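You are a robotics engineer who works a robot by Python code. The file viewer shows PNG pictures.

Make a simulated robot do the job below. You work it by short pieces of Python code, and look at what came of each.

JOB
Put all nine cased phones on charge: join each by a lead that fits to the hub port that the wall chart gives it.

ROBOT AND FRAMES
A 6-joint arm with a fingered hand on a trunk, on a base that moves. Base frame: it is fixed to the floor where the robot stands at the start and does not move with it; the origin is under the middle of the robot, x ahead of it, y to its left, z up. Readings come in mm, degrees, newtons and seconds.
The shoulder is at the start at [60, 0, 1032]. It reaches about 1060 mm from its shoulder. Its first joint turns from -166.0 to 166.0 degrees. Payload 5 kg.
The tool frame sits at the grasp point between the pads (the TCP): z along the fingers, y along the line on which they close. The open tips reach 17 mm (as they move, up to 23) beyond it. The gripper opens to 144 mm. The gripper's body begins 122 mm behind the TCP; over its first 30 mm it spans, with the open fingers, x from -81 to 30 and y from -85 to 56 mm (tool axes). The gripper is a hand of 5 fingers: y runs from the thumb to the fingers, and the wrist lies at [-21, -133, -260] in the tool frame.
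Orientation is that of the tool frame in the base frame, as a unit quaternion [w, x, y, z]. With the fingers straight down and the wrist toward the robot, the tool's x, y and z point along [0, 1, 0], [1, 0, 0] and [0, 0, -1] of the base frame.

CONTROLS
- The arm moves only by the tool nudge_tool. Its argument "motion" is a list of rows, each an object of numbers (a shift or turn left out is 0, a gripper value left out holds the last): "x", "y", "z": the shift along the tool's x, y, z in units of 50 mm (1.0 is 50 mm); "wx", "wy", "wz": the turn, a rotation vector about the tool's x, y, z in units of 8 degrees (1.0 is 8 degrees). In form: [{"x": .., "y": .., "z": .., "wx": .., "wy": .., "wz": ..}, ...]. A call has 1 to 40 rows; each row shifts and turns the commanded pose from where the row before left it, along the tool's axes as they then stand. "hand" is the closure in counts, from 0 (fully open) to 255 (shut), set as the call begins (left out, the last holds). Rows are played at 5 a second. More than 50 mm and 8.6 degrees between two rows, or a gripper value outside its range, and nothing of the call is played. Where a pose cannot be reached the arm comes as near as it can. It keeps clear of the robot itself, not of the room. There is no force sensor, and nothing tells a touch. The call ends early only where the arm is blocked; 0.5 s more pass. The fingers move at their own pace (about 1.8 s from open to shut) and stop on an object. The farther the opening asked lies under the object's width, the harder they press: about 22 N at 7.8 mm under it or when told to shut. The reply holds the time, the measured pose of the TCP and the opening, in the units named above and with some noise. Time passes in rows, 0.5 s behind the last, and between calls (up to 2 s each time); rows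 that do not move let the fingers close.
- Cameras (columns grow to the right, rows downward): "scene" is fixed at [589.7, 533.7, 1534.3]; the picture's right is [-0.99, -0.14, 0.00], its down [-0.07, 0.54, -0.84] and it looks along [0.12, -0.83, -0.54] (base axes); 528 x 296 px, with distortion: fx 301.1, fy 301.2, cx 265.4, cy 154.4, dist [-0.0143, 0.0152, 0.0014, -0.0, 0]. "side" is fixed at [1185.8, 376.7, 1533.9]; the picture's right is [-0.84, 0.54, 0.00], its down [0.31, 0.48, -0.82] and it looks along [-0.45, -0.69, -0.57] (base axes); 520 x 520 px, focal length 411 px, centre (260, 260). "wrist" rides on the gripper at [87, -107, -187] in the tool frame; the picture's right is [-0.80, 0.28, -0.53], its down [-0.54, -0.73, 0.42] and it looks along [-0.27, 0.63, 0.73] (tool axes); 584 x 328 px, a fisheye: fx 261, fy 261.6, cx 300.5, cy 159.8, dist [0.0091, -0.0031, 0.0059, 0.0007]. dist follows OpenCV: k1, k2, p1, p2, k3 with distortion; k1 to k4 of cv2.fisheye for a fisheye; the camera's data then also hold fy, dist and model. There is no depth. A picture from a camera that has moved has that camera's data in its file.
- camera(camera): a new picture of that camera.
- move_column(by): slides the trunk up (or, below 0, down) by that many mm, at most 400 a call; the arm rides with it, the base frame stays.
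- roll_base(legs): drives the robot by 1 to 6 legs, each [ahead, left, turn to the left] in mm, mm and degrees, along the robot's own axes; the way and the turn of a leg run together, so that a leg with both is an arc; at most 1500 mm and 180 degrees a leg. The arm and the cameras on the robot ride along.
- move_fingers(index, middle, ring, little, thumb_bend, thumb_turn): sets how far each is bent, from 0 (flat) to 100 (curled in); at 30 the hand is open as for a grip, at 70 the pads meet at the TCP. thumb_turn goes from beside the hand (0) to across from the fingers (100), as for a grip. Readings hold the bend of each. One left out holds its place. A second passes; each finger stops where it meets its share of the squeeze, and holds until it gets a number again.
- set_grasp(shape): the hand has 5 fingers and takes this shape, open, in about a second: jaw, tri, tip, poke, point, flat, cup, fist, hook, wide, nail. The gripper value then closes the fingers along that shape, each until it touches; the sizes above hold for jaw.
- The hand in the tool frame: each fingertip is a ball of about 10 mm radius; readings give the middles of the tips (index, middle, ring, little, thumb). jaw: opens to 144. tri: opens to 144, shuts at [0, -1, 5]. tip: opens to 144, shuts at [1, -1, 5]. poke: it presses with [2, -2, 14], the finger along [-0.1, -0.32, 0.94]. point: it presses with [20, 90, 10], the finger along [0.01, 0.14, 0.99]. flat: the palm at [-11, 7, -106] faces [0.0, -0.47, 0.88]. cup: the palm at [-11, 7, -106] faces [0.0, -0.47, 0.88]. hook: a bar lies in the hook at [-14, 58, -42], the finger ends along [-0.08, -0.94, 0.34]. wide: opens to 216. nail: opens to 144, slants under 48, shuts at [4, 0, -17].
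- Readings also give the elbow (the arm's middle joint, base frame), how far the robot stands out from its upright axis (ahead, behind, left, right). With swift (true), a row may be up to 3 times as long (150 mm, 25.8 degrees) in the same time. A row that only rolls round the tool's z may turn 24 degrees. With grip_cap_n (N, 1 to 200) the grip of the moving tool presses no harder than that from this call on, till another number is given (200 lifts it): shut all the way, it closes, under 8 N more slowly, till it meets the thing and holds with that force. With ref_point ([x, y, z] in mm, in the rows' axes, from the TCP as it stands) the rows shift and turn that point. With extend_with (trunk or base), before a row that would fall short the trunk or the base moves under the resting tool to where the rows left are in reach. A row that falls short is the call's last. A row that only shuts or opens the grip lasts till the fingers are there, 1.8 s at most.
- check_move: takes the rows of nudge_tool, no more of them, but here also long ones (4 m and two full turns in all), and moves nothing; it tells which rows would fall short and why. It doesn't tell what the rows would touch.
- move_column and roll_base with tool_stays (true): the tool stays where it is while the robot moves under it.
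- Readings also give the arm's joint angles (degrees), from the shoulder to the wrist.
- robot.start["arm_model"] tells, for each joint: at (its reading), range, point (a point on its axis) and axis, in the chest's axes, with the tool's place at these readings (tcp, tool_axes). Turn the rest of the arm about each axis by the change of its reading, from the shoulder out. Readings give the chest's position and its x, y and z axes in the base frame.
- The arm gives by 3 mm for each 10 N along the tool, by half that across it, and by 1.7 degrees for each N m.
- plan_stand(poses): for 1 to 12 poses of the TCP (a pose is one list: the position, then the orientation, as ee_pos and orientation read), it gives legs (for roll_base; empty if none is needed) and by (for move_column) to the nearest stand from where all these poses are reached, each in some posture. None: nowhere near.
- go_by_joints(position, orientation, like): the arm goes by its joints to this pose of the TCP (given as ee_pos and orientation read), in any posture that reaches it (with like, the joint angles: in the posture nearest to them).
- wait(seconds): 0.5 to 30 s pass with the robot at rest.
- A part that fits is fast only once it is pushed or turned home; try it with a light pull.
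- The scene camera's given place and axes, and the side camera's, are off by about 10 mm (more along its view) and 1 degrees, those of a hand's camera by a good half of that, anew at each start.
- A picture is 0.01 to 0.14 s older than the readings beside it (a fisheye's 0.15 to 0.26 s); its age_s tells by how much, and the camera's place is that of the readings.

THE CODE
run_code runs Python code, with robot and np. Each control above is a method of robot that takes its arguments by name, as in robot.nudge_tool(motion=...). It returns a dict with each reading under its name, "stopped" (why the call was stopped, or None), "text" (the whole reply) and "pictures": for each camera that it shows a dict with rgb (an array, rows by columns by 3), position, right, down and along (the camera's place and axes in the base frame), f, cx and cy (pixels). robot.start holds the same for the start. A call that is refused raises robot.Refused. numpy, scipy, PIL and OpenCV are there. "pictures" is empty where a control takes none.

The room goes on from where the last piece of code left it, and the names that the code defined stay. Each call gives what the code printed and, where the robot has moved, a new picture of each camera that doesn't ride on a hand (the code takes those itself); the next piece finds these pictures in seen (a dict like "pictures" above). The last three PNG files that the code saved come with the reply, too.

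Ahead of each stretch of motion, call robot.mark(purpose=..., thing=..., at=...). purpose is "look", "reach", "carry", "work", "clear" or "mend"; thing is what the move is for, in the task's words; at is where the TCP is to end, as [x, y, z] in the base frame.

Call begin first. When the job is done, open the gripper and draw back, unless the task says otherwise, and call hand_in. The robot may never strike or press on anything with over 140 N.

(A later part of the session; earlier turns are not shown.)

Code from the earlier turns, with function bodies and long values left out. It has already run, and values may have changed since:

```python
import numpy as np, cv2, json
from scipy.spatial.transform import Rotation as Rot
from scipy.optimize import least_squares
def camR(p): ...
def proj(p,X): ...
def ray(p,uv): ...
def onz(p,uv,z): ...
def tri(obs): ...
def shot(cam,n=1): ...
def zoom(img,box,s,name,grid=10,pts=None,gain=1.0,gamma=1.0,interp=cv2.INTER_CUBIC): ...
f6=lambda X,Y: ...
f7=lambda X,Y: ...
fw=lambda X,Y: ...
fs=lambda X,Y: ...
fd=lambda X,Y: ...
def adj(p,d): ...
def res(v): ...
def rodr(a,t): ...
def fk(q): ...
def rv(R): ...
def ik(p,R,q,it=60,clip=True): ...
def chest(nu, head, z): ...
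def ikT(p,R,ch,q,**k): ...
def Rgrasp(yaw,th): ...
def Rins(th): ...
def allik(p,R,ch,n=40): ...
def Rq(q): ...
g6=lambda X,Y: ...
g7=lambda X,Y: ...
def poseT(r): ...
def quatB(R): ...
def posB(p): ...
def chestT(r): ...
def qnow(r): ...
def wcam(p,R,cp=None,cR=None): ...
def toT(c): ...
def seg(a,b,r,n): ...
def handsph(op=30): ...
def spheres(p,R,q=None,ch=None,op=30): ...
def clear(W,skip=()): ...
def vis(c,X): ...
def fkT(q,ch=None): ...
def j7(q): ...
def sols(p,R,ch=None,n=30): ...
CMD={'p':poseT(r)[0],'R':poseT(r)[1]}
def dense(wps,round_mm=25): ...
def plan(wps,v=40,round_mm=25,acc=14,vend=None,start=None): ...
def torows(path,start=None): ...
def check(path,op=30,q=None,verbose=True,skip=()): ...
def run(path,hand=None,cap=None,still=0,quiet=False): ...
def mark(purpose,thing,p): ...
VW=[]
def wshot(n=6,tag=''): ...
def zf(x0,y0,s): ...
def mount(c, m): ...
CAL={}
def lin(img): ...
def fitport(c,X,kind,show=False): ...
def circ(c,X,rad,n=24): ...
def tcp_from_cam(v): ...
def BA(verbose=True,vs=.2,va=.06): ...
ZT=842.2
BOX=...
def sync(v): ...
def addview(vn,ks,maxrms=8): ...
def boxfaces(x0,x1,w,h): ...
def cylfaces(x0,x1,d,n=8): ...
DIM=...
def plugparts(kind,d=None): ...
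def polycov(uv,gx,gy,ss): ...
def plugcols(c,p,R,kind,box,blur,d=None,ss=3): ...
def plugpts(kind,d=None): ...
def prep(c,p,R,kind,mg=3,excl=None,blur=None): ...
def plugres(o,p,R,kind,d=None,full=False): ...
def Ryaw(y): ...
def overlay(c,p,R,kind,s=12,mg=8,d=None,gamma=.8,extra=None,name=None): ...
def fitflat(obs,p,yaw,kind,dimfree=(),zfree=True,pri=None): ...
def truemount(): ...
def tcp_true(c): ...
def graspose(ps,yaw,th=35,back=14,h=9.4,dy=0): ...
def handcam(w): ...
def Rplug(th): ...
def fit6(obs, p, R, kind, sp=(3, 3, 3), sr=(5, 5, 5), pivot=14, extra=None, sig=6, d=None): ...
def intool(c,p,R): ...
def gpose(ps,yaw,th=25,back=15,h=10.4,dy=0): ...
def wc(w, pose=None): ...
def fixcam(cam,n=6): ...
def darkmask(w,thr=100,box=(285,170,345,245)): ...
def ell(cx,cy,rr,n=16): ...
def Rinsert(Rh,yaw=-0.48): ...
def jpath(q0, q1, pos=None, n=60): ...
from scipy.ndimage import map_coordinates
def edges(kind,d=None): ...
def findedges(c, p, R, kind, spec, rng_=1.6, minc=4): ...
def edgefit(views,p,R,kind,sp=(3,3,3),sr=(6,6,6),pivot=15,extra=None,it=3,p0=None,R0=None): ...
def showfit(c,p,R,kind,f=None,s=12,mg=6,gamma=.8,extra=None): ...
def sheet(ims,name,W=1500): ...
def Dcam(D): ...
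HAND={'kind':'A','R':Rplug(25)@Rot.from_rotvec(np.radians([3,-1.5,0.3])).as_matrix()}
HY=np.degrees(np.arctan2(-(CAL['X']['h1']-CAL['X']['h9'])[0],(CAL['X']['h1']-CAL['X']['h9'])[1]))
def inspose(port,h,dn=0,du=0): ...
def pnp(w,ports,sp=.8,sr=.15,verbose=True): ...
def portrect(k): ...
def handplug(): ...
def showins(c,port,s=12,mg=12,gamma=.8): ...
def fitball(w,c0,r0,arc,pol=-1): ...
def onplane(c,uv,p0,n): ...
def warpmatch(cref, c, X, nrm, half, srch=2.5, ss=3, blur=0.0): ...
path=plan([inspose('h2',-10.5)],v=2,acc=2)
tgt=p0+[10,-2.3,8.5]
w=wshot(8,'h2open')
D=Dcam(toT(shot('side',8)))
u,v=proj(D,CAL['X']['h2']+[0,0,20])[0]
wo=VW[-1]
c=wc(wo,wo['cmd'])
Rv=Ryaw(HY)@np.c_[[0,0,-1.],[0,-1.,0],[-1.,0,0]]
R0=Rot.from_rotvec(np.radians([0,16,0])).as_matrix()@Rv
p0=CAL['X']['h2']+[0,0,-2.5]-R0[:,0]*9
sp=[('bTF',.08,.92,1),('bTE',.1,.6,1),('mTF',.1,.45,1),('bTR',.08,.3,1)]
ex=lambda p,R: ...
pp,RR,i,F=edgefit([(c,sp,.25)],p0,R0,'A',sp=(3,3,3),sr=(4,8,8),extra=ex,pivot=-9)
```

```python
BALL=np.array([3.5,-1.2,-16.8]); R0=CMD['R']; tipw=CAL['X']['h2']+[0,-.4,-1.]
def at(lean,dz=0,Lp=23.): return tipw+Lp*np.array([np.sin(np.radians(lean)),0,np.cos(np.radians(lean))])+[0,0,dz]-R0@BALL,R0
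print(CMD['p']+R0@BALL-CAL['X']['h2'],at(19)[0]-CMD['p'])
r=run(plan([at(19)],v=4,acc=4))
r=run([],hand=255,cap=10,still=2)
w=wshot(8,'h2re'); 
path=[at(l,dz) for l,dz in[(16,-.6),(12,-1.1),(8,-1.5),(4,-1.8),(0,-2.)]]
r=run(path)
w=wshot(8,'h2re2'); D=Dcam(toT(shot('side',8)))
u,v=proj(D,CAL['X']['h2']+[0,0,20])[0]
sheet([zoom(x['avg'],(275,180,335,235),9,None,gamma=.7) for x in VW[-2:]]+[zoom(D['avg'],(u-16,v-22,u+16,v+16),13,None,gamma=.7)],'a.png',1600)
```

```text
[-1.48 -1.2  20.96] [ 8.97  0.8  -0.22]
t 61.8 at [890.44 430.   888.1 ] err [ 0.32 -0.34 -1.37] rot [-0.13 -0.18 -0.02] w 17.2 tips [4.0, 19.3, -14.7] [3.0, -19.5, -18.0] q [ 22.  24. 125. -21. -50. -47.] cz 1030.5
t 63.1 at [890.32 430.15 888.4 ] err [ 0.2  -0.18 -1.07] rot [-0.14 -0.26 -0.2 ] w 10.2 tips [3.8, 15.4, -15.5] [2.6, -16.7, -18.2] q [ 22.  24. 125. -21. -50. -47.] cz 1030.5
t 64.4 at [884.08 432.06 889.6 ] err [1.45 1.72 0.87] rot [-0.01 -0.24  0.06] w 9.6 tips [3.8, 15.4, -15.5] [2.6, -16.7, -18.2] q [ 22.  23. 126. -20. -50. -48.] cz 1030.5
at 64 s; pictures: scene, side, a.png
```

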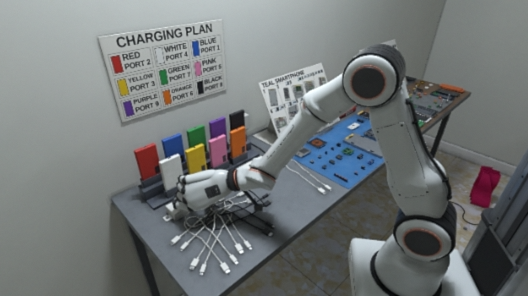

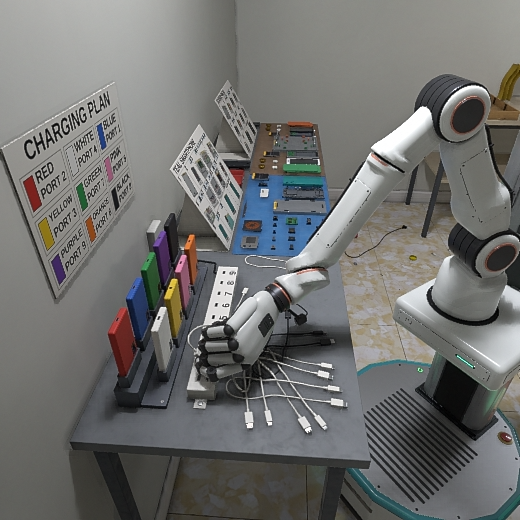

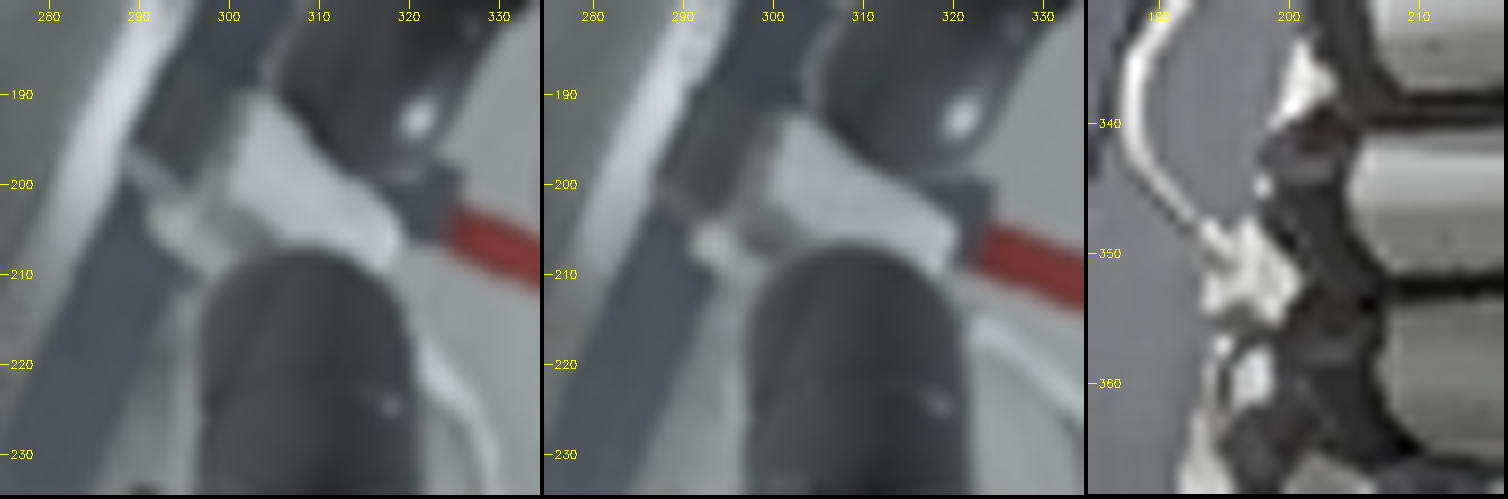

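```python
ims=[]
for wo,l0,off in[(VW[-2],36,[0,0,1.5]),(VW[-1],27,[-2,0,1])]:
    c=wc(wo); R0=Rot.from_rotvec(np.radians([0,l0,0])).as_matrix()@Rv; p0=CAL['X']['h2']+off-R0[:,0]*9
    sp=[('bTF',.05,.3,1),('bTF',.7,.92,1),('bTE',.1,.6,1),('bTR',.08,.2,1),('mTN',.2,.9,0)]
    p_,R_=c['pose']; ymid=lambda p,R:np.array([((R_.T@(p+R[:,0]*-13-p_))[1]+.5)/.7])
    pp,RR,i,F=edgefit([(c,sp,.25)],p0,R0,'A',sp=(4,4,4),sr=(5,12,4),extra=ymid,pivot=-9); print(pp+RR[:,0]*9-CAL['X']['h2'],np.degrees(rv(RR@Rv.T)),i)
    print('in hand: pinch',R_.T@(pp-RR[:,0]*14-p_),np.degrees(rv(Rplug(25).T@R_.T@RR)))
    ims.append(showfit(c,pp,RR,'A',F[0],s=8,mg=4,gamma=.7,extra=[portrect('h2')]))
sheet(ims+[showfit(D,pp,RR,'A',s=12,mg=6,gamma=.7)],'a.png',1700)
```

```text
[ 0.41 -0.81 -0.28] [-2.17 36.71 -1.25] {'v': array([ 1.19,  0.8 , -1.38,  1.83, -0.7 ,  1.66]), 'sd': array([0.68, 0.76, 0.97, 1.55, 0.78, 0.68]), 'res': [{'bTF': (9, -0.01), 'bTE': (7, 0.02), 'bTR': (2, 0.02), 'mTN': (5, 0.06)}]}
in hand: pinch [ 2.29 -0.6  -9.75] [  1.24 -39.49  -0.43]
[-1.67 -0.63  0.12] [-4.45 30.11  3.9 ] {'v': array([ 0.63,  0.63, -0.7 , -2.72, -3.1 ,  5.19]), 'sd': array([0.54, 0.77, 1.1 , 1.96, 0.9 , 0.66]), 'res': [{'bTF': (10, 0.01), 'bTE': (7, -0.0), 'bTR': (2, 0.01), 'mTN': (6, 0.05)}]}
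in hand: pinch [ 0.52 -0.62 -8.27] [ -3.64 -32.78   1.73]
at 64 s; pictures: a.png
```

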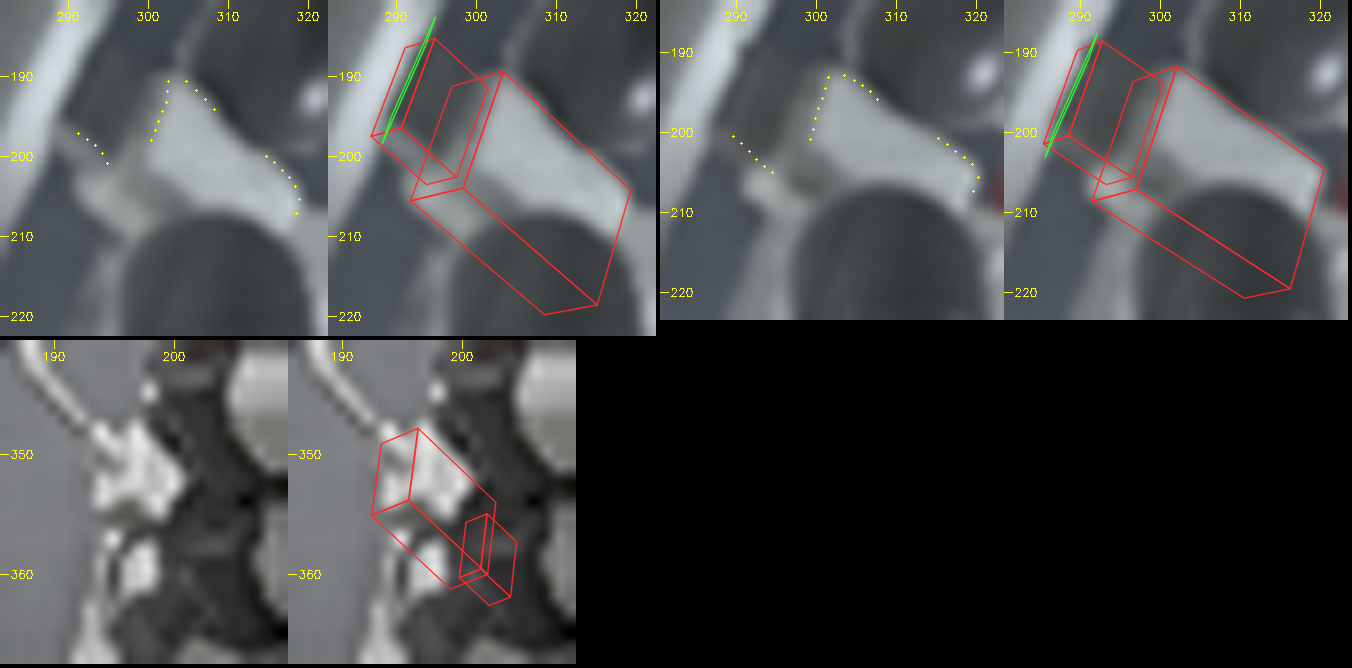

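```python
def ortho(c,n0,n1,u0,u1,z,s=4):
    nn,uu=np.meshgrid(np.arange(n1,n0,-1/s),np.arange(u1,u0,-1/s),indexing='ij'); uv=proj(c,np.c_[nn.ravel(),uu.ravel(),np.full(nn.size,z)])
    im=cv2.remap(c['avg'].astype(np.float32),uv[:,0].reshape(nn.shape).astype(np.float32),uv[:,1].reshape(nn.shape).astype(np.float32),cv2.INTER_CUBIC)
    return np.clip(im,0,255).astype(np.uint8),nn[:,0],uu[0]
for vn,(u0,u1) in [('v0',(440,460)),('v0',(480,490)),('D',(440,460)),('v5',(130,145))]:
    im,nn,uu=ortho(CAL['C'][vn],810,900,u0,u1,872.); g=np.gradient(im.mean((1,2))); print(vn,'rear',nn[g.argmax()],'front',nn[g.argmin()])
Rh=R_.T@RR; ph=R_.T@(pp-p_); print(ph,Rh[:,0],'ball centre',p_+R_@BALL,'cmd',CMD['p']+CMD['R']@BALL, 'tip',pp+RR[:,0]*9)
```

```text
v0 rear 885.5 front 830.75
v0 rear 885.75 front 831.0
D rear 884.75 front 830.25
v5 rear 882.25 front 828.0
[ 14.38  -1.26 -10.15] [ 0.99 -0.05 -0.13] ball centre [866.56 430.32 892.43] cmd [865.79 429.11 891.98] tip [864.12 428.88 872.1 ]
at 64 s; pictures: none, as the robot has not moved
```

```python
p0=CMD['p'].copy(); R0=CMD['R']
mark('mend','white lead, wide plug (turn it upright against the hub edge)',p0+[10,0,-4.5])
path=plan([(p0+[0,0,5],R0),(p0+[25,0,5],R0),(p0+[25,0,-4.5],R0)],v=7,acc=4,round_mm=2)
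path+=plan([(p0+[13,0,-4.5],R0)],v=3,acc=3,start=path[-1]); check(path,op=12)
r=run(path,hand=255,cap=12)
w=wshot(8,'hook'); D=Dcam(toT(shot('side',8)))
u,v=proj(D,CAL['X']['h2']+[20,0,20])[0]
sheet([zoom(w['avg'],(275,180,335,235),9,None,gamma=.7),zoom(D['avg'],(u-16,v-22,u+16,v+16),13,None,gamma=.7)],'a.png',1600)
```

```text
rows 12 ikerr 0.0 qend [ 22.  24. 123. -22. -49. -46.] qmin [ 22.  22. 121. -24. -49. -47.] qmax [ 23.  26. 126. -22. -48. -45.] dq [0. 1. 1. 1. 1. 0.]
  clear {'table': (8.0, 74, 6), 'hub': (3.5, 1, 11), 'front': (9.9, 0, 5), 'back': (67.9, 0, 5), 'rack': (-11.0, 0, 4)}
t 67.3 at [895.68 430.22 883.6 ] err [ 0.04 -0.12 -0.63] rot [-0.13 -0.18 -0.02] w 8.3 tips [3.9, 14.4, -14.6] [2.6, -16.7, -18.2] q [ 22.  25. 124. -21. -50. -47.] cz 1030.5
at 67 s; pictures: scene, side, a.png
```

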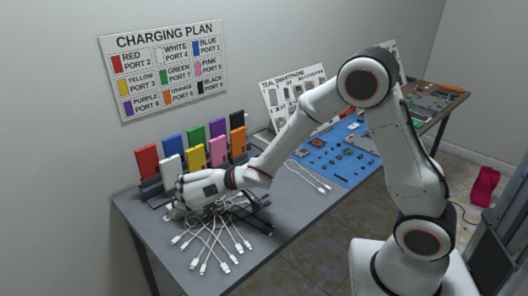

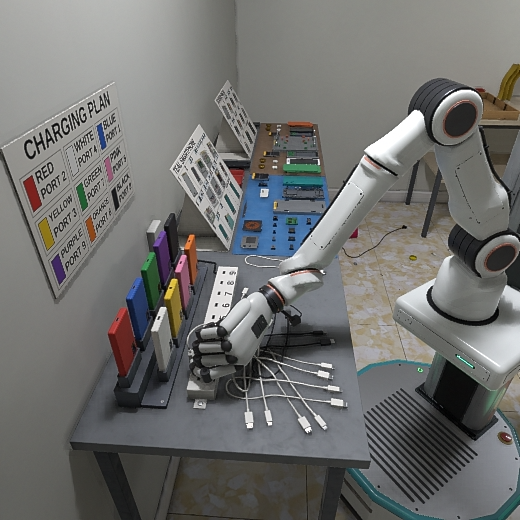

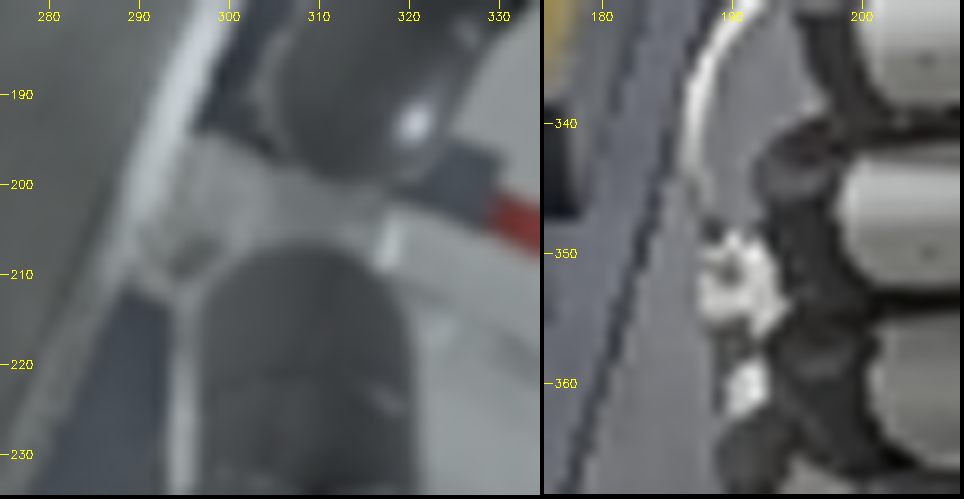

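```python
def handsph(op=30):
    h=max(op,8)/2+11
    S=seg([3.5,h,-15.5],[1,h+22,-32],11,3)+seg([1,h+22,-32],[0,58,-48],11,3)+seg([0,58,-48],[11,48,-108],13,5)+seg([3.3,-h,-17.8],[8.8,-h-25,-26],12.5,3)+seg([8.8,-h-25,-26],[8,-48,-70],15,3)+seg([8,-48,-70],[8,-45,-125],19,4)
    for a in([-25,47,-41],[-49,37,-48],[-65,33,-64]):
        S+=seg(a,[a[0]+5,45,-112],12,4)+seg(a,[a[0]+10,8,a[2]-4],11,4)+seg([a[0]+10,8,a[2]-4],[a[0]+12,-6,a[2]-30],11,3)
    for x in(10,-22,-55): S+=seg([x,42,-112],[x*.7-6,-55,-165],24,6)
    S+=seg([-21,-75,-183],[-21,-133,-260],46,4)+seg([92,-116,-191],[97,-126,-204],20,2)+seg([-21,-90,-200],[92,-120,-200],10,8)
    return np.array(S)
BOX['hub']=([828,82,ZT],[886,504,872.2]); BOX['rack']=([924,55,ZT],[1026,535,890]); BOX['plate']=([897,55,ZT],[1026,535,851])
wo=VW[-1]; c=wc(wo); p_,R_=c['pose']
R0=Rot.from_rotvec(np.radians([0,4,0])).as_matrix()@Rv; p0=np.array([887.8,429.3,873.])
sp=[('bTF',.03,.2,1),('bTF',.78,.95,1),('bTR',.08,.3,0),('bBN',.88,.97,1)]
ex=lambda p,R:np.array([((p+R[:,0]*1+R[:,2]*2.25)[0]-885.3)/.4,((R_.T@(p+R[:,0]*-13-p_))[1]+.6)/.7])
pp,RR,i,F=edgefit([(c,sp,.25),(D,[('bBR',.15,.85,1)],.3)],p0,R0,'A',sp=(4,4,4),sr=(3,8,4),extra=ex,pivot=0); print(pp,np.degrees(rv(RR@Rv.T)),i)
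print('in hand: pinch',R_.T@(pp-RR[:,0]*14-p_),np.degrees(rv(Rplug(25).T@R_.T@RR)),'tip',R_.T@(pp+RR[:,0]*9-p_),'pose-cmd',p_-CMD['p'])
sheet([showfit(c,pp,RR,'A',F[0],s=9,mg=4,gamma=.7),showfit(D,pp,RR,'A',F[1],s=12,mg=6,gamma=.7)],'a.png',1700)
```

```text
[887.52 428.13 871.07] [ 0.24 -4.03 -4.87] {'v': array([ 1.94,  1.17,  0.13,  4.86,  8.02, -0.47]), 'sd': array([0.24, 0.28, 0.38, 4.38, 2.07, 1.78]), 'res': [{'bTF': (8, -0.0), 'bTR': (1, 0.01), 'bBN': (2, -0.08)}, {'bBR': (3, 0.47)}]}
in hand: pinch [ 1.76 -1.74 -8.9 ] [ 6.02  1.23 -2.78] tip [22.34 -0.65  1.31] pose-cmd [-0.21 -0.48 -1.03]
at 67 s; pictures: a.png
```

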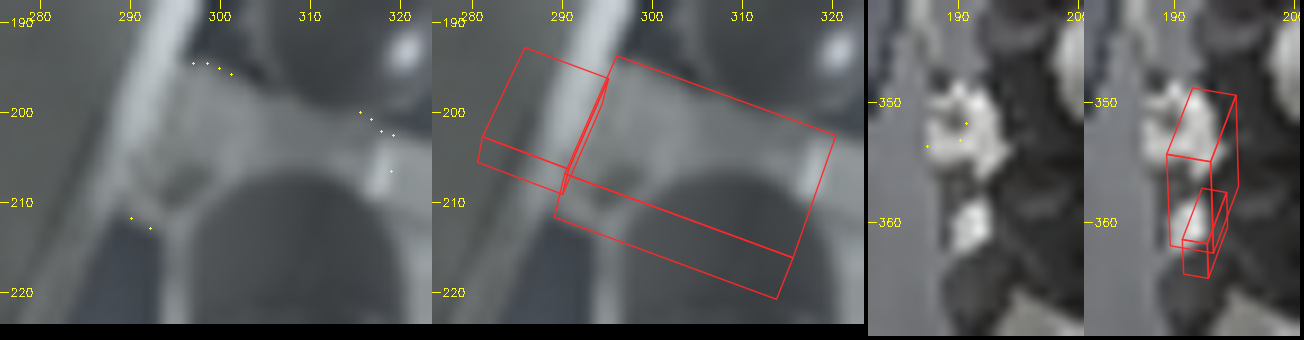

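```python
p0=CMD['p'].copy(); R0=CMD['R']
path=[(p0+[-1,0,1],R0),(p0+[-2.5,0,1.5],R0),(p0+[-4,0,1.5],R0),(p0+[-4,0,1.5],R0)]
path+=plan([(p0+[-3,0,14],R0),(p0+[-22,0,46],R0)],v=14,acc=5,round_mm=4,start=path[-1])
mark('mend','white lead, wide plug (back over hub port 2)',path[-1][0])
r=run(path,still=1)
wu=wshot(10,'h2up2'); cu=pnp(wu,['h2','h3','h4']); D=Dcam(toT(shot('side',10)))
u,v=proj(D,CAL['X']['h2']+[0,0,55])[0]
sheet([zoom(wu['avg'],(275,180,335,230),12,None,gamma=.7,grid=5),zoom(D['avg'],(u-12,v-16,u+12,v+20),17,None,gamma=.7,grid=5)],'a.png',1600)
```

```text
t 69.8 at [873.71 431.31 929.8 ] err [ 0.07  0.98 -0.43] rot [-0.08 -0.33 -0.02] w 8.2 tips [4.5, 13.7, -15.8] [3.2, -15.8, -18.0] q [ 21.  16. 127. -25. -45. -45.] cz 1030.5
pnp-cmd [-1.59 -0.04  0.2 ] [-0.1  -0.12  0.12] read-cmd [-0.07  0.81 -0.71] sd [0.61 0.15 0.14] {'h2': ([0.06, -0.18], 9), 'h3': ([-0.11, 0.26], 9), 'h4': ([0.03, -0.01], 3)}
at 70 s; pictures: scene, side, a.png
```

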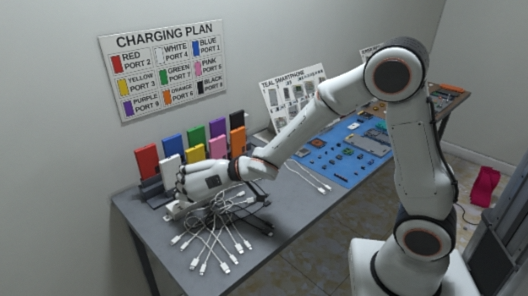

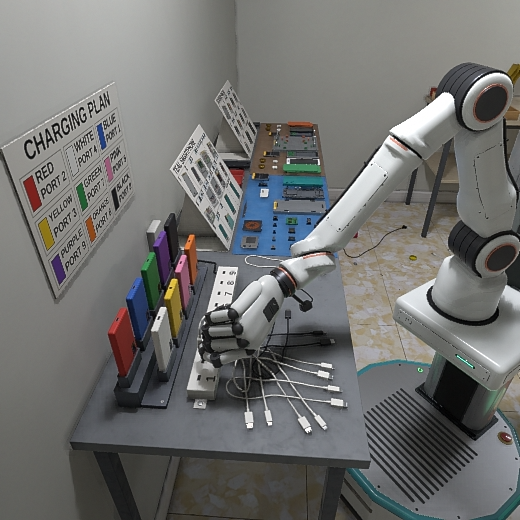

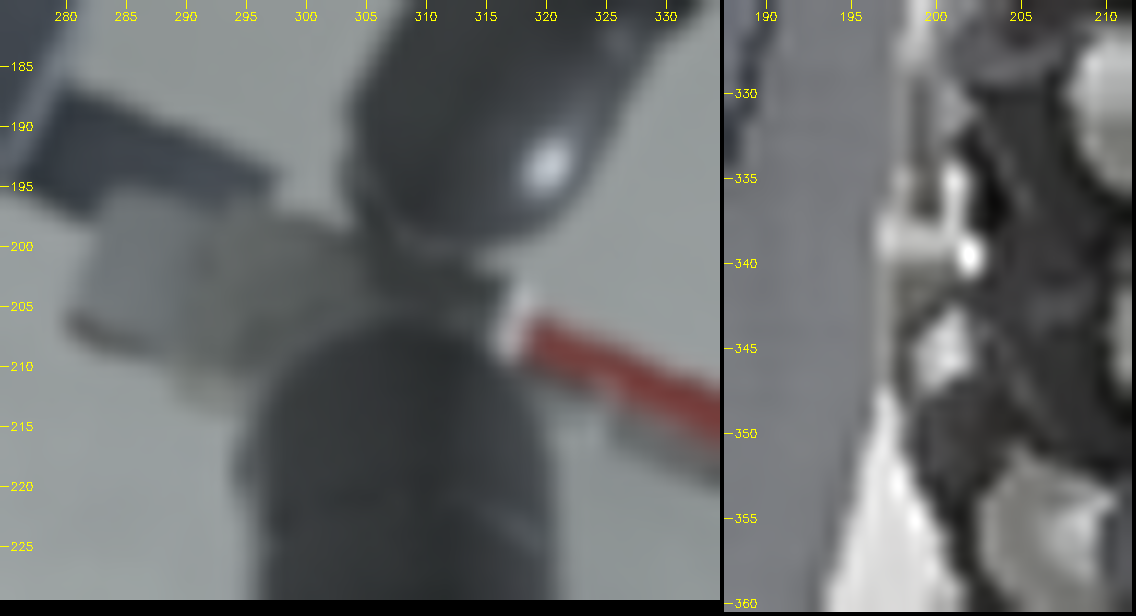

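```python
p_,R_=cu['pose']
R0=Rot.from_rotvec(np.radians([0,-3,0])).as_matrix()@Rv; p0=p_+R_@np.array([21.5,-1.5,2.5])-R0[:,0]*9
sp=[('mTF',.3,.85,1),('mTE',.3,.85,-1),('mBN',.25,.85,-1),('bTF',.86,.95,1),('bTF',.58,.78,-1),('bTF',.03,.13,-1),('bTR',.1,.3,0)]
ex=lambda p,R:np.array([((R_.T@(p+R[:,0]*-14-p_))[1]+1.1)/.6])
pp,RR,i,F=edgefit([(cu,sp,.25),(D,[('bBR',.05,.3,1),('bBF',.1,.7,1)],.3)],p0,R0,'A',sp=(4,4,4),sr=(1.5,5,4),extra=ex,pivot=0); print(pp+RR[:,0]*9-CAL['X']['h2'],np.degrees(rv(RR@Rv.T)),i)
print('in hand: pinch',R_.T@(pp-RR[:,0]*14-p_),np.degrees(rv(Rplug(25).T@R_.T@RR)),'tip',R_.T@(pp+RR[:,0]*9-p_))
sheet([showfit(cu,pp,RR,'A',F[0],s=9,mg=4,gamma=.7),showfit(D,pp,RR,'A',F[1],s=14,mg=5,gamma=.7)],'a.png',1700)
```

```text
[ 3.72 -0.15 37.05] [ 1.94 -2.8  -0.02] {'v': array([ 0.84, -1.31, -3.3 ,  0.07, -0.21, -1.93]), 'sd': array([0.13, 0.42, 0.71, 1.45, 2.21, 1.43]), 'res': [{'mTF': (5, -0.08), 'mTE': (4, 0.18), 'mBN': (5, 0.09), 'bTF': (6, 0.15), 'bTR': (3, 0.26)}, {'bBR': (2, -0.05), 'bBF': (5, 0.08)}]}
in hand: pinch [ 0.03 -1.74 -3.97] [ 1.25  0.18 -4.53] tip [20.77  0.08  5.81]
at 70 s; pictures: a.png
```

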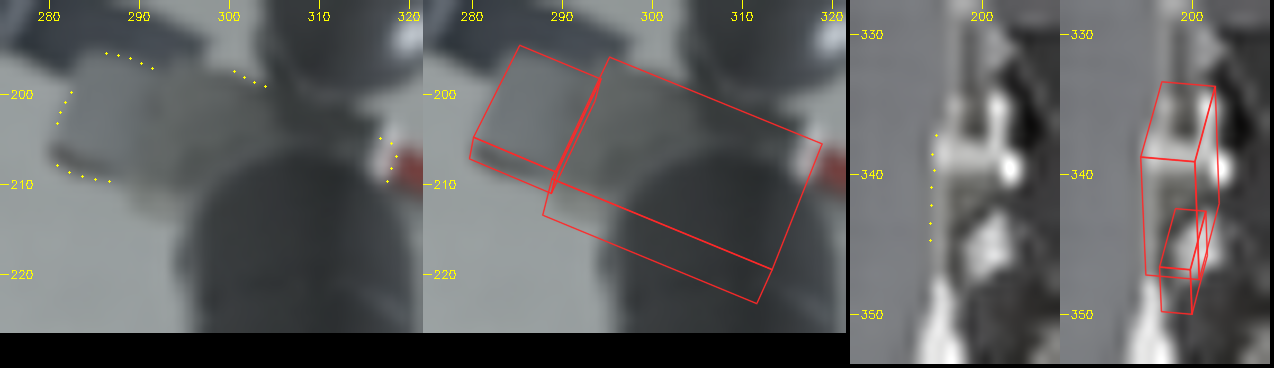

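```python
def sethand(pose,pp,RR,kind,dn=0.):
    p_,R_=pose; HAND['kind']=kind; HAND['R']=R_.T@RR; HAND['tip']=R_.T@(pp+RR[:,0]*DIM[kind]['l']+np.array([dn,dn*.55,0])-p_); CMD['p'],CMD['R']=p_.copy(),R_.copy()
    print('hand tip',HAND['tip'],np.degrees(rv(Rplug(25).T@HAND['R'])))
def lower(port,h0=3,h1=-3.5,dn=0,du=0,v=14):
    path=plan([inspose(port,h0,dn,du)],v=v,acc=7,vend=3); return path+plan([inspose(port,h1,dn,du)],v=1.7,acc=1.7,start=path[-1])
sethand(cu['pose'],pp,Rot.from_rotvec(np.radians([-.7,.8,0])).as_matrix()@RR,'A',dn=-.2)
path=lower('h2'); check(path,op=8)
mark('work','white lead, wide plug into hub port 2',inspose('h2',-9)[0])
r=run(path,still=1)
w=wshot(10,'h2try4')
sheet([showins(wc(w,w['cmd']),'h2',s=10,mg=8,gamma=.7)],'a.png',1600)
```

```text
hand tip [20.91 -0.14  5.51] [ 1.21 -0.62 -3.83]
rows 9 ikerr 0.0 qend [ 21.  20. 127. -23. -46. -46.] qmin [ 21.  16. 127. -25. -46. -46.] qmax [ 21.  20. 127. -23. -45. -44.] dq [0. 1. 0. 0. 0. 0.]
  clear {'table': (30.5, 76, 8), 'hub': (7.9, 14, 8), 'front': (66.2, 0, 0), 'rack': (59.4, 0, 8), 'plate': (48.7, 0, 8)}
t 71.9 at [870.62 430.59 890.2 ] err [ 1.22 -0.54  0.46] rot [ 0.3   0.08 -0.2 ] w 8.3 tips [4.5, 13.7, -15.8] [3.2, -16.3, -18.6] q [ 21.  20. 127. -23. -46. -46.] cz 1030.5
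at 72 s; pictures: scene, side, a.png
```

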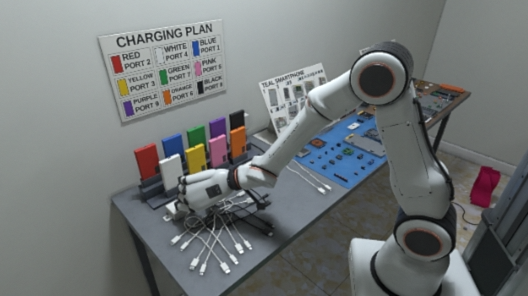

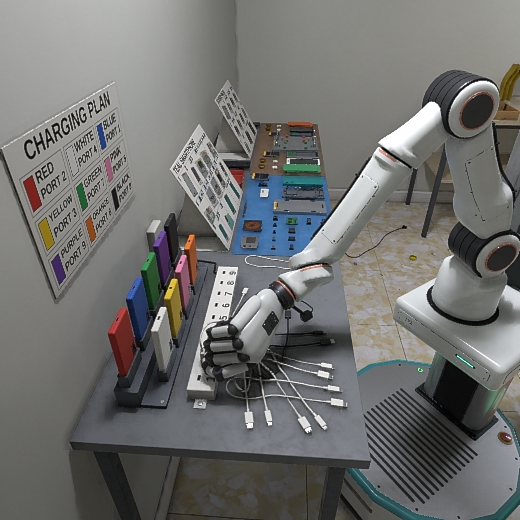

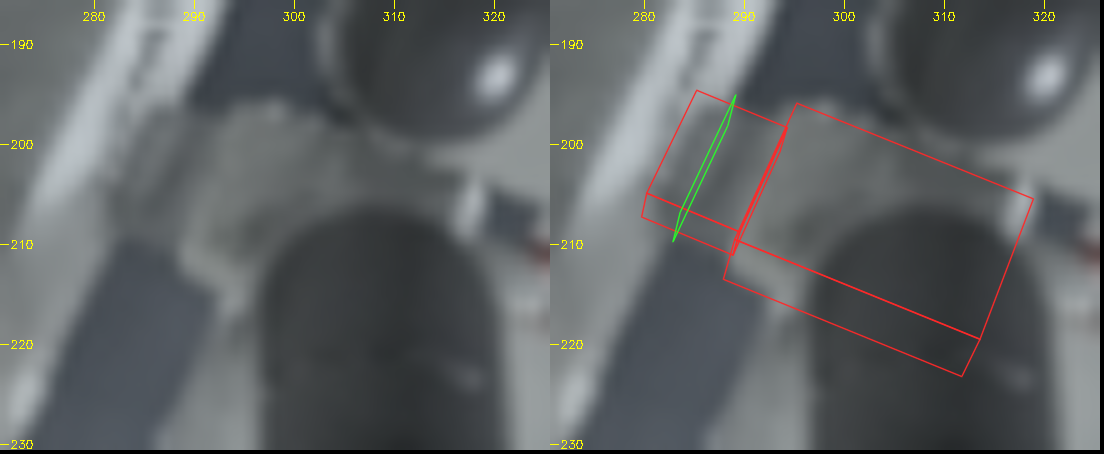

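```python
def hubn(u,which): return (885.3 if which=='rear' else 830.6)+(u-450)*np.tan(np.radians(-HY))
def hubheight(w,u0,pose=None,verbose=True):
    # offset of the real camera height against the commanded one, from the hub's rear top edge
    c=wc(w,pose or w['cmd']); g=w['avg'].mean(2); out=[]
    for u in list(u0+np.array([28,33,38,43,48,-2,-8,-14,-20])):
        zz=np.arange(-4,4.01,.1); uv=proj(c,[[hubn(u,'rear'),u,872+z] for z in zz]); pr=map_coordinates(g,uv.T[::-1],order=3); gr=pr[:-10]-pr[10:]; i=gr.argmax()
        out.append((round(u-u0),round(-zz[i+5],1),round(gr[i])))
    if verbose: print(w['tag'],out)
    return out
def plugshift(wa,wb,box=(296,194,322,208)):
    # shift of the plug's rear end between two wrist pictures
    x0,y0,x1,y1=box; A=wa['avg'].mean(2); B=wb['avg'].mean(2); yy,xx=np.mgrid[y0:y1,x0:x1]
    t=A[yy,xx].ravel(); t=(t-t.mean())/t.std()
    def f(s):
        v=map_coordinates(B,[yy.ravel()+s[1],xx.ravel()+s[0]],order=1); return (v-v.mean())/v.std()-t
    return least_squares(f,[.01,.01],diff_step=None,jac=lambda s:np.array([(f(s+e)-f(s-e))/.4 for e in .2*np.eye(2)]).T).x
for t in['h2hover','h2try','h2try2','h2try3','h2push','h2try4']:
    w=[v for v in VW if v['tag']==t][-1]; hubheight(w,429.5)
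sheet([zoom(v['avg'],(272,186,326,222),13,None,gamma=.6,gain=1.2,grid=5) for v in VW[-2:]],'a.png',1600)
```

```text
h2hover [(28, np.float64(-0.2), 57), (33, np.float64(-0.0), 59), (38, np.float64(0.1), 25), (43, np.float64(0.5), 17), (48, np.float64(-0.0), 13), (-2, np.float64(0.1), 36), (-8, np.float64(-0.0), 36), (-14, np.float64(0.3), 36), (-20, np.float64(0.3), 38)]
h2try [(28, np.float64(2.1), 53), (33, np.float64(2.3), 48), (38, np.float64(2.3), 14), (43, np.float64(2.4), 6), (48, np.float64(2.6), 6), (-2, np.float64(2.5), 31), (-8, np.float64(2.6), 32), (-14, np.float64(2.6), 24), (-20, np.float64(2.5), 25)]
h2try2 [(28, np.float64(3.1), 44), (33, np.float64(3.3), 46), (38, np.float64(3.5), 18), (43, np.float64(3.5), 4), (48, np.float64(3.5), 1), (-2, np.float64(3.2), 41), (-8, np.float64(3.5), 33), (-14, np.float64(3.5), 25), (-20, np.float64(3.5), 21)]
h2try3 [(28, np.float64(0.8), 64), (33, np.float64(0.9), 58), (38, np.float64(1.2), 29), (43, np.float64(1.0), 10), (48, np.float64(1.5), 9), (-2, np.float64(1.2), 40), (-8, np.float64(1.1), 24), (-14, np.float64(1.0), 24), (-20, np.float64(1.2), 23)]
h2push [(28, np.float64(1.0), 54), (33, np.float64(0.7), 35), (38, np.float64(1.0), 28), (43, np.float64(-1.5), 33), (48, np.float64(-2.5), 34), (-2, np.float64(0.7), 38), (-8, np.float64(0.8), 18), (-14, np.float64(0.9), 9), (-20, np.float64(1.0), 8)]
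h2try4 [(28, np.float64(2.5), 52), (33, np.float64(2.7), 52), (38, np.float64(3.0), 41), (43, np.float64(3.0), 11), (48, np.float64(2.9), 16), (-2, np.float64(2.7), 26), (-8, np.float64(2.7), 31), (-14, np.float64(2.5), 35), (-20, np.float64(2.4), 43)]
at 72 s; pictures: a.png
```

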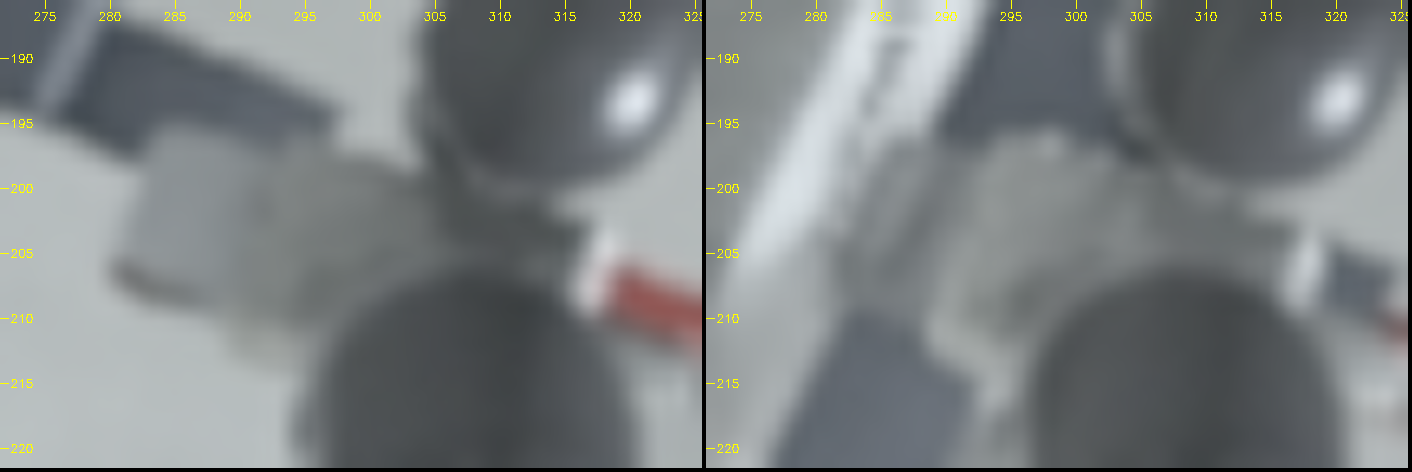

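```python
w=VW[-1]; D2=Dcam(toT(shot('side',12))); p_,R_=w['cmd']; p_=p_+[0,0,2.7]; ph,Rh=handplug()
sheet([overlay(D2,p_+R_@ph,R_@Rh,'A',s=16,mg=6,gamma=.7,extra=[portrect('h2')])],'a.png',1700)
print(D2['avg'].mean(2)[346:366,195:207].round().astype(int)); print(D['avg'].mean(2)[334:352,193:205].round().astype(int))
E=edges('A')
for nm in('bBR','bBF','bTF'): print(nm,proj(D2,E[nm]@(R_@Rh).T+p_+R_@ph).round(2).tolist())
```

```text
[[ 92  84 110 202 217 116  74 238 224  60  23  29]
 [ 91  85 153 205 213 178  71 183 113  33  28  29]
 [ 89  85 185 198 206 205  70  80 189 102  30  29]
 [ 89  84 193 203 201 135  78  92 196 182  48  37]
 [ 88 114 208 211 214 129  76  70 166 188  47  38]
 [ 87 159 211 201 215 141  84  77 191 161  39  53]
 [ 89 192 207 201 211 111 195 194 201 146  96 148]
 [102 203 205 203 195 128 193 187 192 150 185  93]
 [108 209 198 197 200  82  74  72  80 149 116  31]
 [148 207 194 194 216  81  58  65  74 101  36  23]
 [165 201 193 191 208  90  59  73  47  44  21  28]
 [188 199 190 188 206 123  60  61  51  84  26  26]
 [191 188 180 180 197 123  44  71 165 176  55  24]
 [191 185 179 179 191 143  58 124 172 197  73  38]
 [193 188 184 179 184  99  57 124 176 200  72  43]
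 [187 184 180 175 163 105  52 111 154  66  34  39]
 [190 187 183 180 153 120  40  89  49  30  30  27]
 [188 187 182 181 157 118  81  37  28  32  35  23]
 [189 188 184 178 154 142  63  24  32  32  26  22]
 [184 184 184 176 150 132  66  26  33  33  25  22]]
[[ 89  91  92  93  92 106  56  74 104  26  15  46]
 [ 89  90  91  91  93 146  80  82 218  83  12  36]
 [ 90  89  92  90  97 126  62  68 189  73   7  15]
 [ 91  92  93  89 132 127  61  64 174  49   9   9]
 [ 92  93  91  91 178 160 149 135 181  75  14  22]
 [ 93  94  94  92 175 160 161 162 162 237  65  26]
 [ 91  95  96  91 126 104 101  97 103 243  67  28]
 [ 93  96  96  93 112  70  67  71  60  75  27  31]
 [ 93  95  96  94 113  67  74  53  46  36  31  32]
 [ 95  95  96  94 112  66  50  50 126  56  33  33]
 [ 93  92  94  94 111  47  56 149 179  80  59  33]
 [ 94  95  94  95 118  58 115 169 185  98  35  45]
 [ 95  95  95  94 109  47 112 172 195 101  35  38]
 [ 97  96  95  92 118  48  95 137  65  42  36  34]
 [ 96  95  93  95 189  72  67  52  38  35  27  23]
 [ 96  94  92  92 202 118  46  43  35  35  24  21]
 [ 96  95  88 123 216 109  39  44  32  29  24  24]
 [ 96  93  88 166 226 110  36  44  40  29  28  45]]
bBR [[198.81, 352.51], [200.23, 346.87]]
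bBF [[198.81, 352.51], [199.74, 360.28]]
bTF [[202.57, 352.71], [203.45, 360.48]]
at 72 s; pictures: a.png
```

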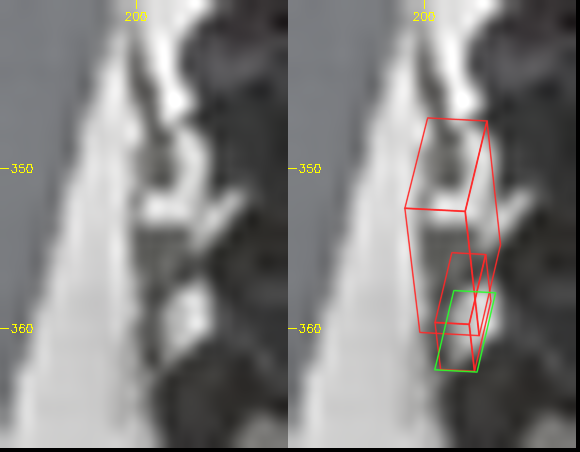

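```python
def hh(w,u0):
    o=hubheight(w,u0,verbose=False); v=[z for _,z,g in o if g>22]; return round(float(np.median(v)),2),round(float(np.std(v)),2),len(v)
path=[inspose('h2',-2.2,dn,du) for dn,du in[(0.2,.6),(.5,1.5),(.7,.4),(.9,-.7),(1.1,.5),(1.3,1.7),(1.5,.7),(1.5,.6)]]
r=run(path,still=1)
w=wshot(10,'h2wig'); print(hh(w,429.5)); D2=Dcam(toT(shot('side',12))); p_,R_=w['cmd']; ph,Rh=handplug()
sheet([zoom(w['avg'],(272,186,326,222),13,None,gamma=.6,gain=1.2,grid=5),overlay(D2,p_+R_@ph,R_@Rh,'A',s=14,mg=6,gamma=.7,extra=[portrect('h2')])],'a.png',1600)
```

```text
t 73.8 at [873.64 432.39 890.2 ] err [ 2.75  0.66 -0.84] rot [ 0.25  0.23 -0.19] w 8.2 tips [4.5, 13.7, -15.8] [3.2, -16.3, -18.6] q [ 21.  20. 126. -23. -46. -46.] cz 1030.5
(0.9, 0.14, 7)
at 74 s; pictures: scene, side, a.png
```

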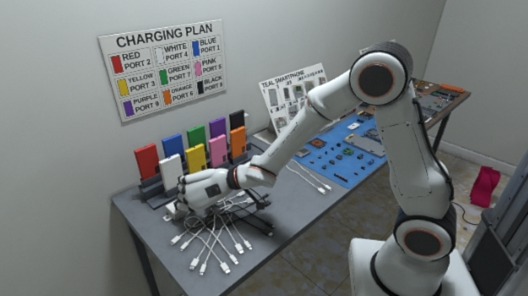

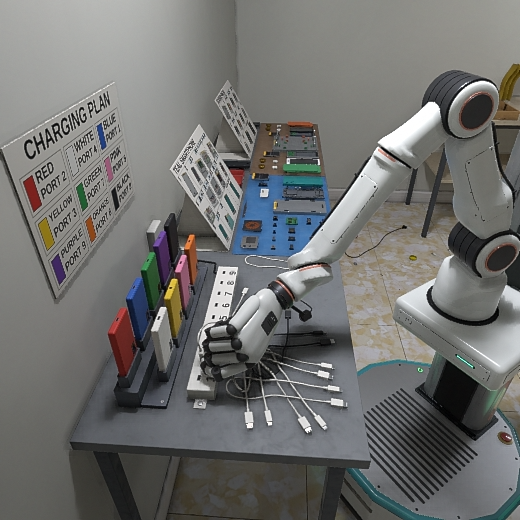

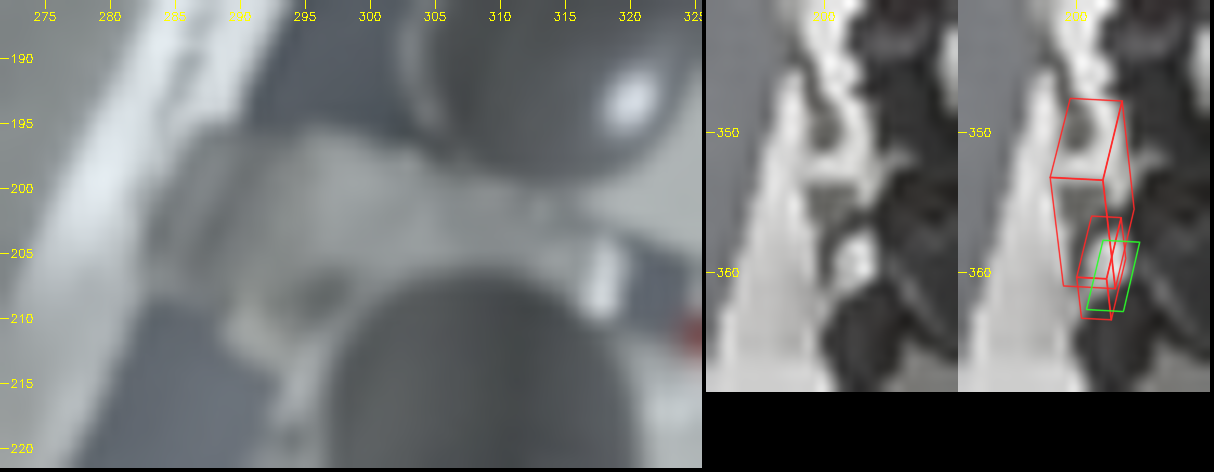

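```python
path=[inspose('h2',h,dn,.5) for h,dn in[(-3.2,1.1),(-4.2,.9),(-5.2,.9)]]
r=run(path,still=1,hand=255,cap=22)
w=wshot(10,'h2wig2'); print(hh(w,429.5)); D2=Dcam(toT(shot('side',12))); p_,R_=w['cmd']; ph,Rh=handplug()
sheet([zoom(w['avg'],(272,186,326,222),13,None,gamma=.6,gain=1.2,grid=5),overlay(D2,p_+R_@ph,R_@Rh,'A',s=14,mg=6,gamma=.7,extra=[portrect('h2')])],'a.png',1600)
```

```text
t 74.7 at [872.84 432.29 889.1 ] err [2.55 0.66 1.06] rot [ 0.33  0.09 -0.05] w 6.8 tips [4.5, 13.6, -15.2] [3.3, -15.2, -17.4] q [ 21.  21. 127. -23. -46. -46.] cz 1030.5
(2.8, 0.13, 7)
at 75 s; pictures: scene, side, a.png
```

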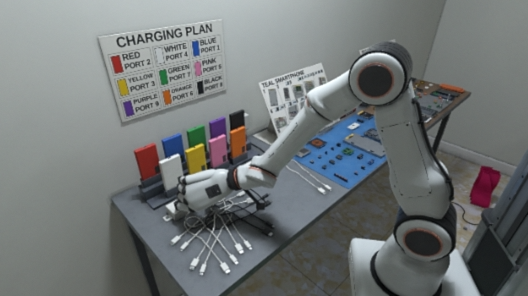

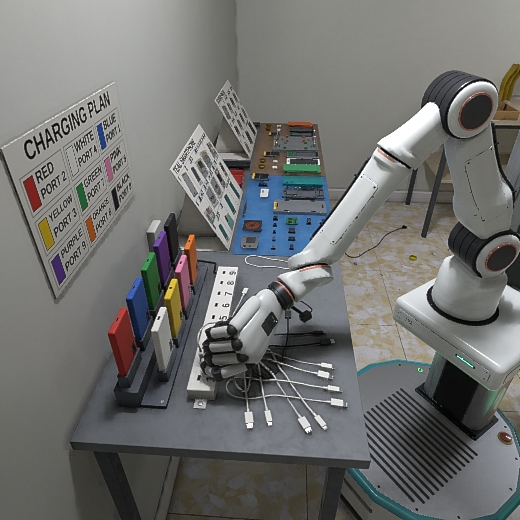

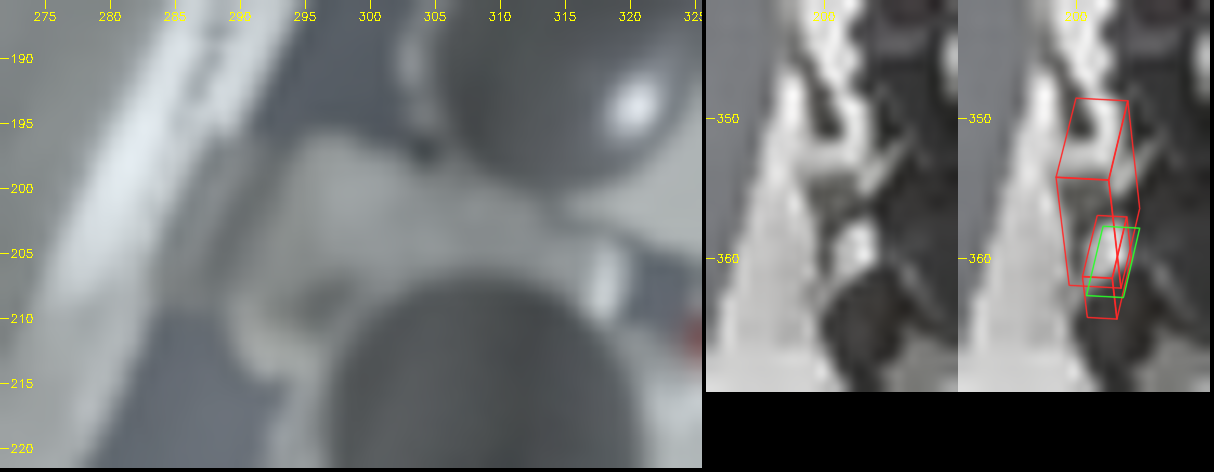

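```python
w=VW[-1]; p_,R_=w['cmd']; c=wc(w,(p_+[.5,0,2.8],R_)); ph,Rh=handplug()
g=D2['avg'].mean(2); print(g[351:363,196:206].round().astype(int))
p0=c['pose'][0]+R_@ph; R0=R_@Rh
sp=[('bTF',.72,.93,0),('bTF',.03,.2,1),('bTR',.1,.35,0),('bBN',.86,.96,1),('mTF',.15,.45,1),('mBN',.1,.6,1)]
ex=lambda p,R:np.array([((p+R[:,0]*7.5)[0]-CAL['X']['h2'][0])/.4])
pp,RR,i,F=edgefit([(c,sp,.25),(D2,[('bBF',.1,.6,-1),('bTF',.08,.2,-1)],.25)],p0,R0,'A',sp=(2,2,2),sr=(2,6,6),extra=ex,pivot=0); print(pp+RR[:,0]*9-CAL['X']['h2'],np.degrees(rv(RR@Rv.T)),i)
sheet([showfit(c,pp,RR,'A',F[0],s=10,mg=4,gamma=.6,extra=[portrect('h2')]),showfit(D2,pp,RR,'A',F[1],s=14,mg=4,gamma=.7)],'a.png',1700)
```

```text
[[159 203 188 116  44  73 208 140  34  23]
 [182 198 192 156 149 170 202 135  47  76]
 [190 202 167 159 168 168 186 128 114  71]
 [197 209 143 116 104  92  99 153 119  34]
 [193 189 162  74  60  60  76 132  48  20]
 [182 177 206  85  57  68  51  46  21  28]
 [179 173 187 127  59  52  50  69  24  29]
 [168 164 179 148  47  68 167 166  48  28]
 [174 165 161 152  61 131 173 192  62  42]
 [174 161 157 137  53 134 174 199  66  56]
 [167 154 152 157  72 132 137  65  30  34]
 [168 160 152 112 106  93  47  34  30  25]]
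[-0.25  0.27 -1.28] [-1.68  3.33  1.89] {'v': array([-1.1 , -0.04,  1.13, -1.89, -3.32,  1.7 ]), 'sd': array([0.13, 0.2 , 0.32, 2.97, 1.33, 0.83]), 'res': [{'bTF': (9, 0.03), 'bTR': (4, 0.0), 'bBN': (3, -0.12), 'mTF': (2, 0.12), 'mBN': (5, 0.38)}, {'bBF': (4, 0.08), 'bTF': (2, 0.1)}]}
at 75 s; pictures: a.png
```

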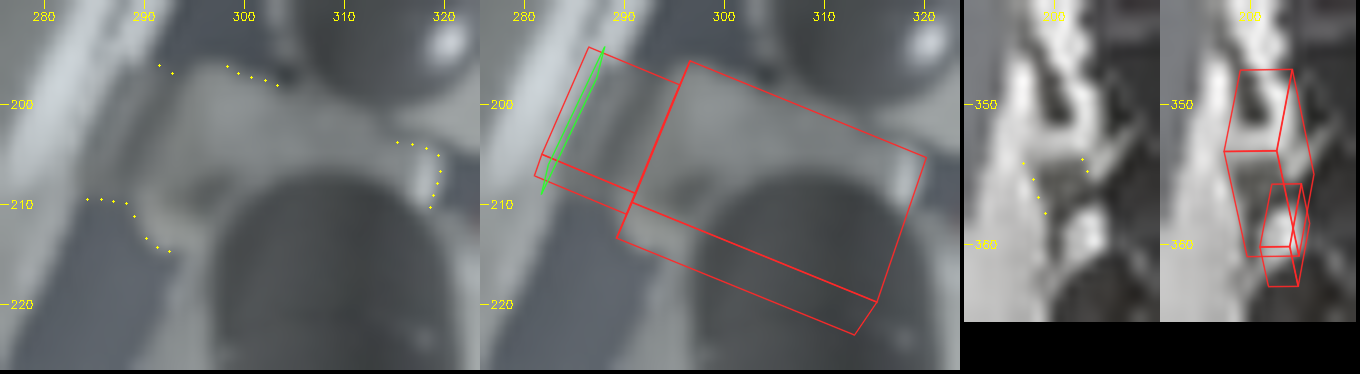

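```python
path=[inspose('h2',h,dn,du) for h,dn,du in[(-5.2,.2,.2),(-5.5,-.5,-.2),(-6.2,-.9,-.6),(-7,-.4,.2),(-7.6,-.5,-.1)]]
r=run(path,still=1)
w=wshot(10,'h2wig3'); print(hh(w,429.5)); D2=Dcam(toT(shot('side',12))); p_,R_=w['cmd']; ph,Rh=handplug()
sheet([zoom(w['avg'],(272,186,326,222),13,None,gamma=.6,gain=1.2,grid=5),overlay(D2,p_+R_@ph,R_@Rh,'A',s=14,mg=6,gamma=.7,extra=[portrect('h2')])],'a.png',1600)
```

```text
t 76.0 at [871.3  432.49 888.8 ] err [2.4  1.46 3.16] rot [ 0.41 -0.06 -0.29] w 6.4 tips [4.5, 13.6, -15.2] [2.6, -16.0, -18.4] q [ 21.  21. 127. -22. -46. -46.] cz 1030.5
numpy/_core/fromnumeric.py:3860: RuntimeWarning: Mean of empty slice.
  return _methods._mean(a, axis=axis, dtype=dtype,
numpy/_core/_methods.py:144: RuntimeWarning: invalid value encountered in scalar divide
  ret = ret.dtype.type(ret / rcount)
numpy/_core/_methods.py:222: RuntimeWarning: Degrees of freedom <= 0 for slice
  ret = _var(a, axis=axis, dtype=dtype, out=out, ddof=ddof,
numpy/_core/_methods.py:180: RuntimeWarning: invalid value encountered in divide
  arrmean = um.true_divide(arrmean, div, out=arrmean,
numpy/_core/_methods.py:214: RuntimeWarning: invalid value encountered in scalar divide
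  ret = ret.dtype.type(ret / rcount)
(nan, nan, 0)
at 76 s; pictures: scene, side, a.png
```

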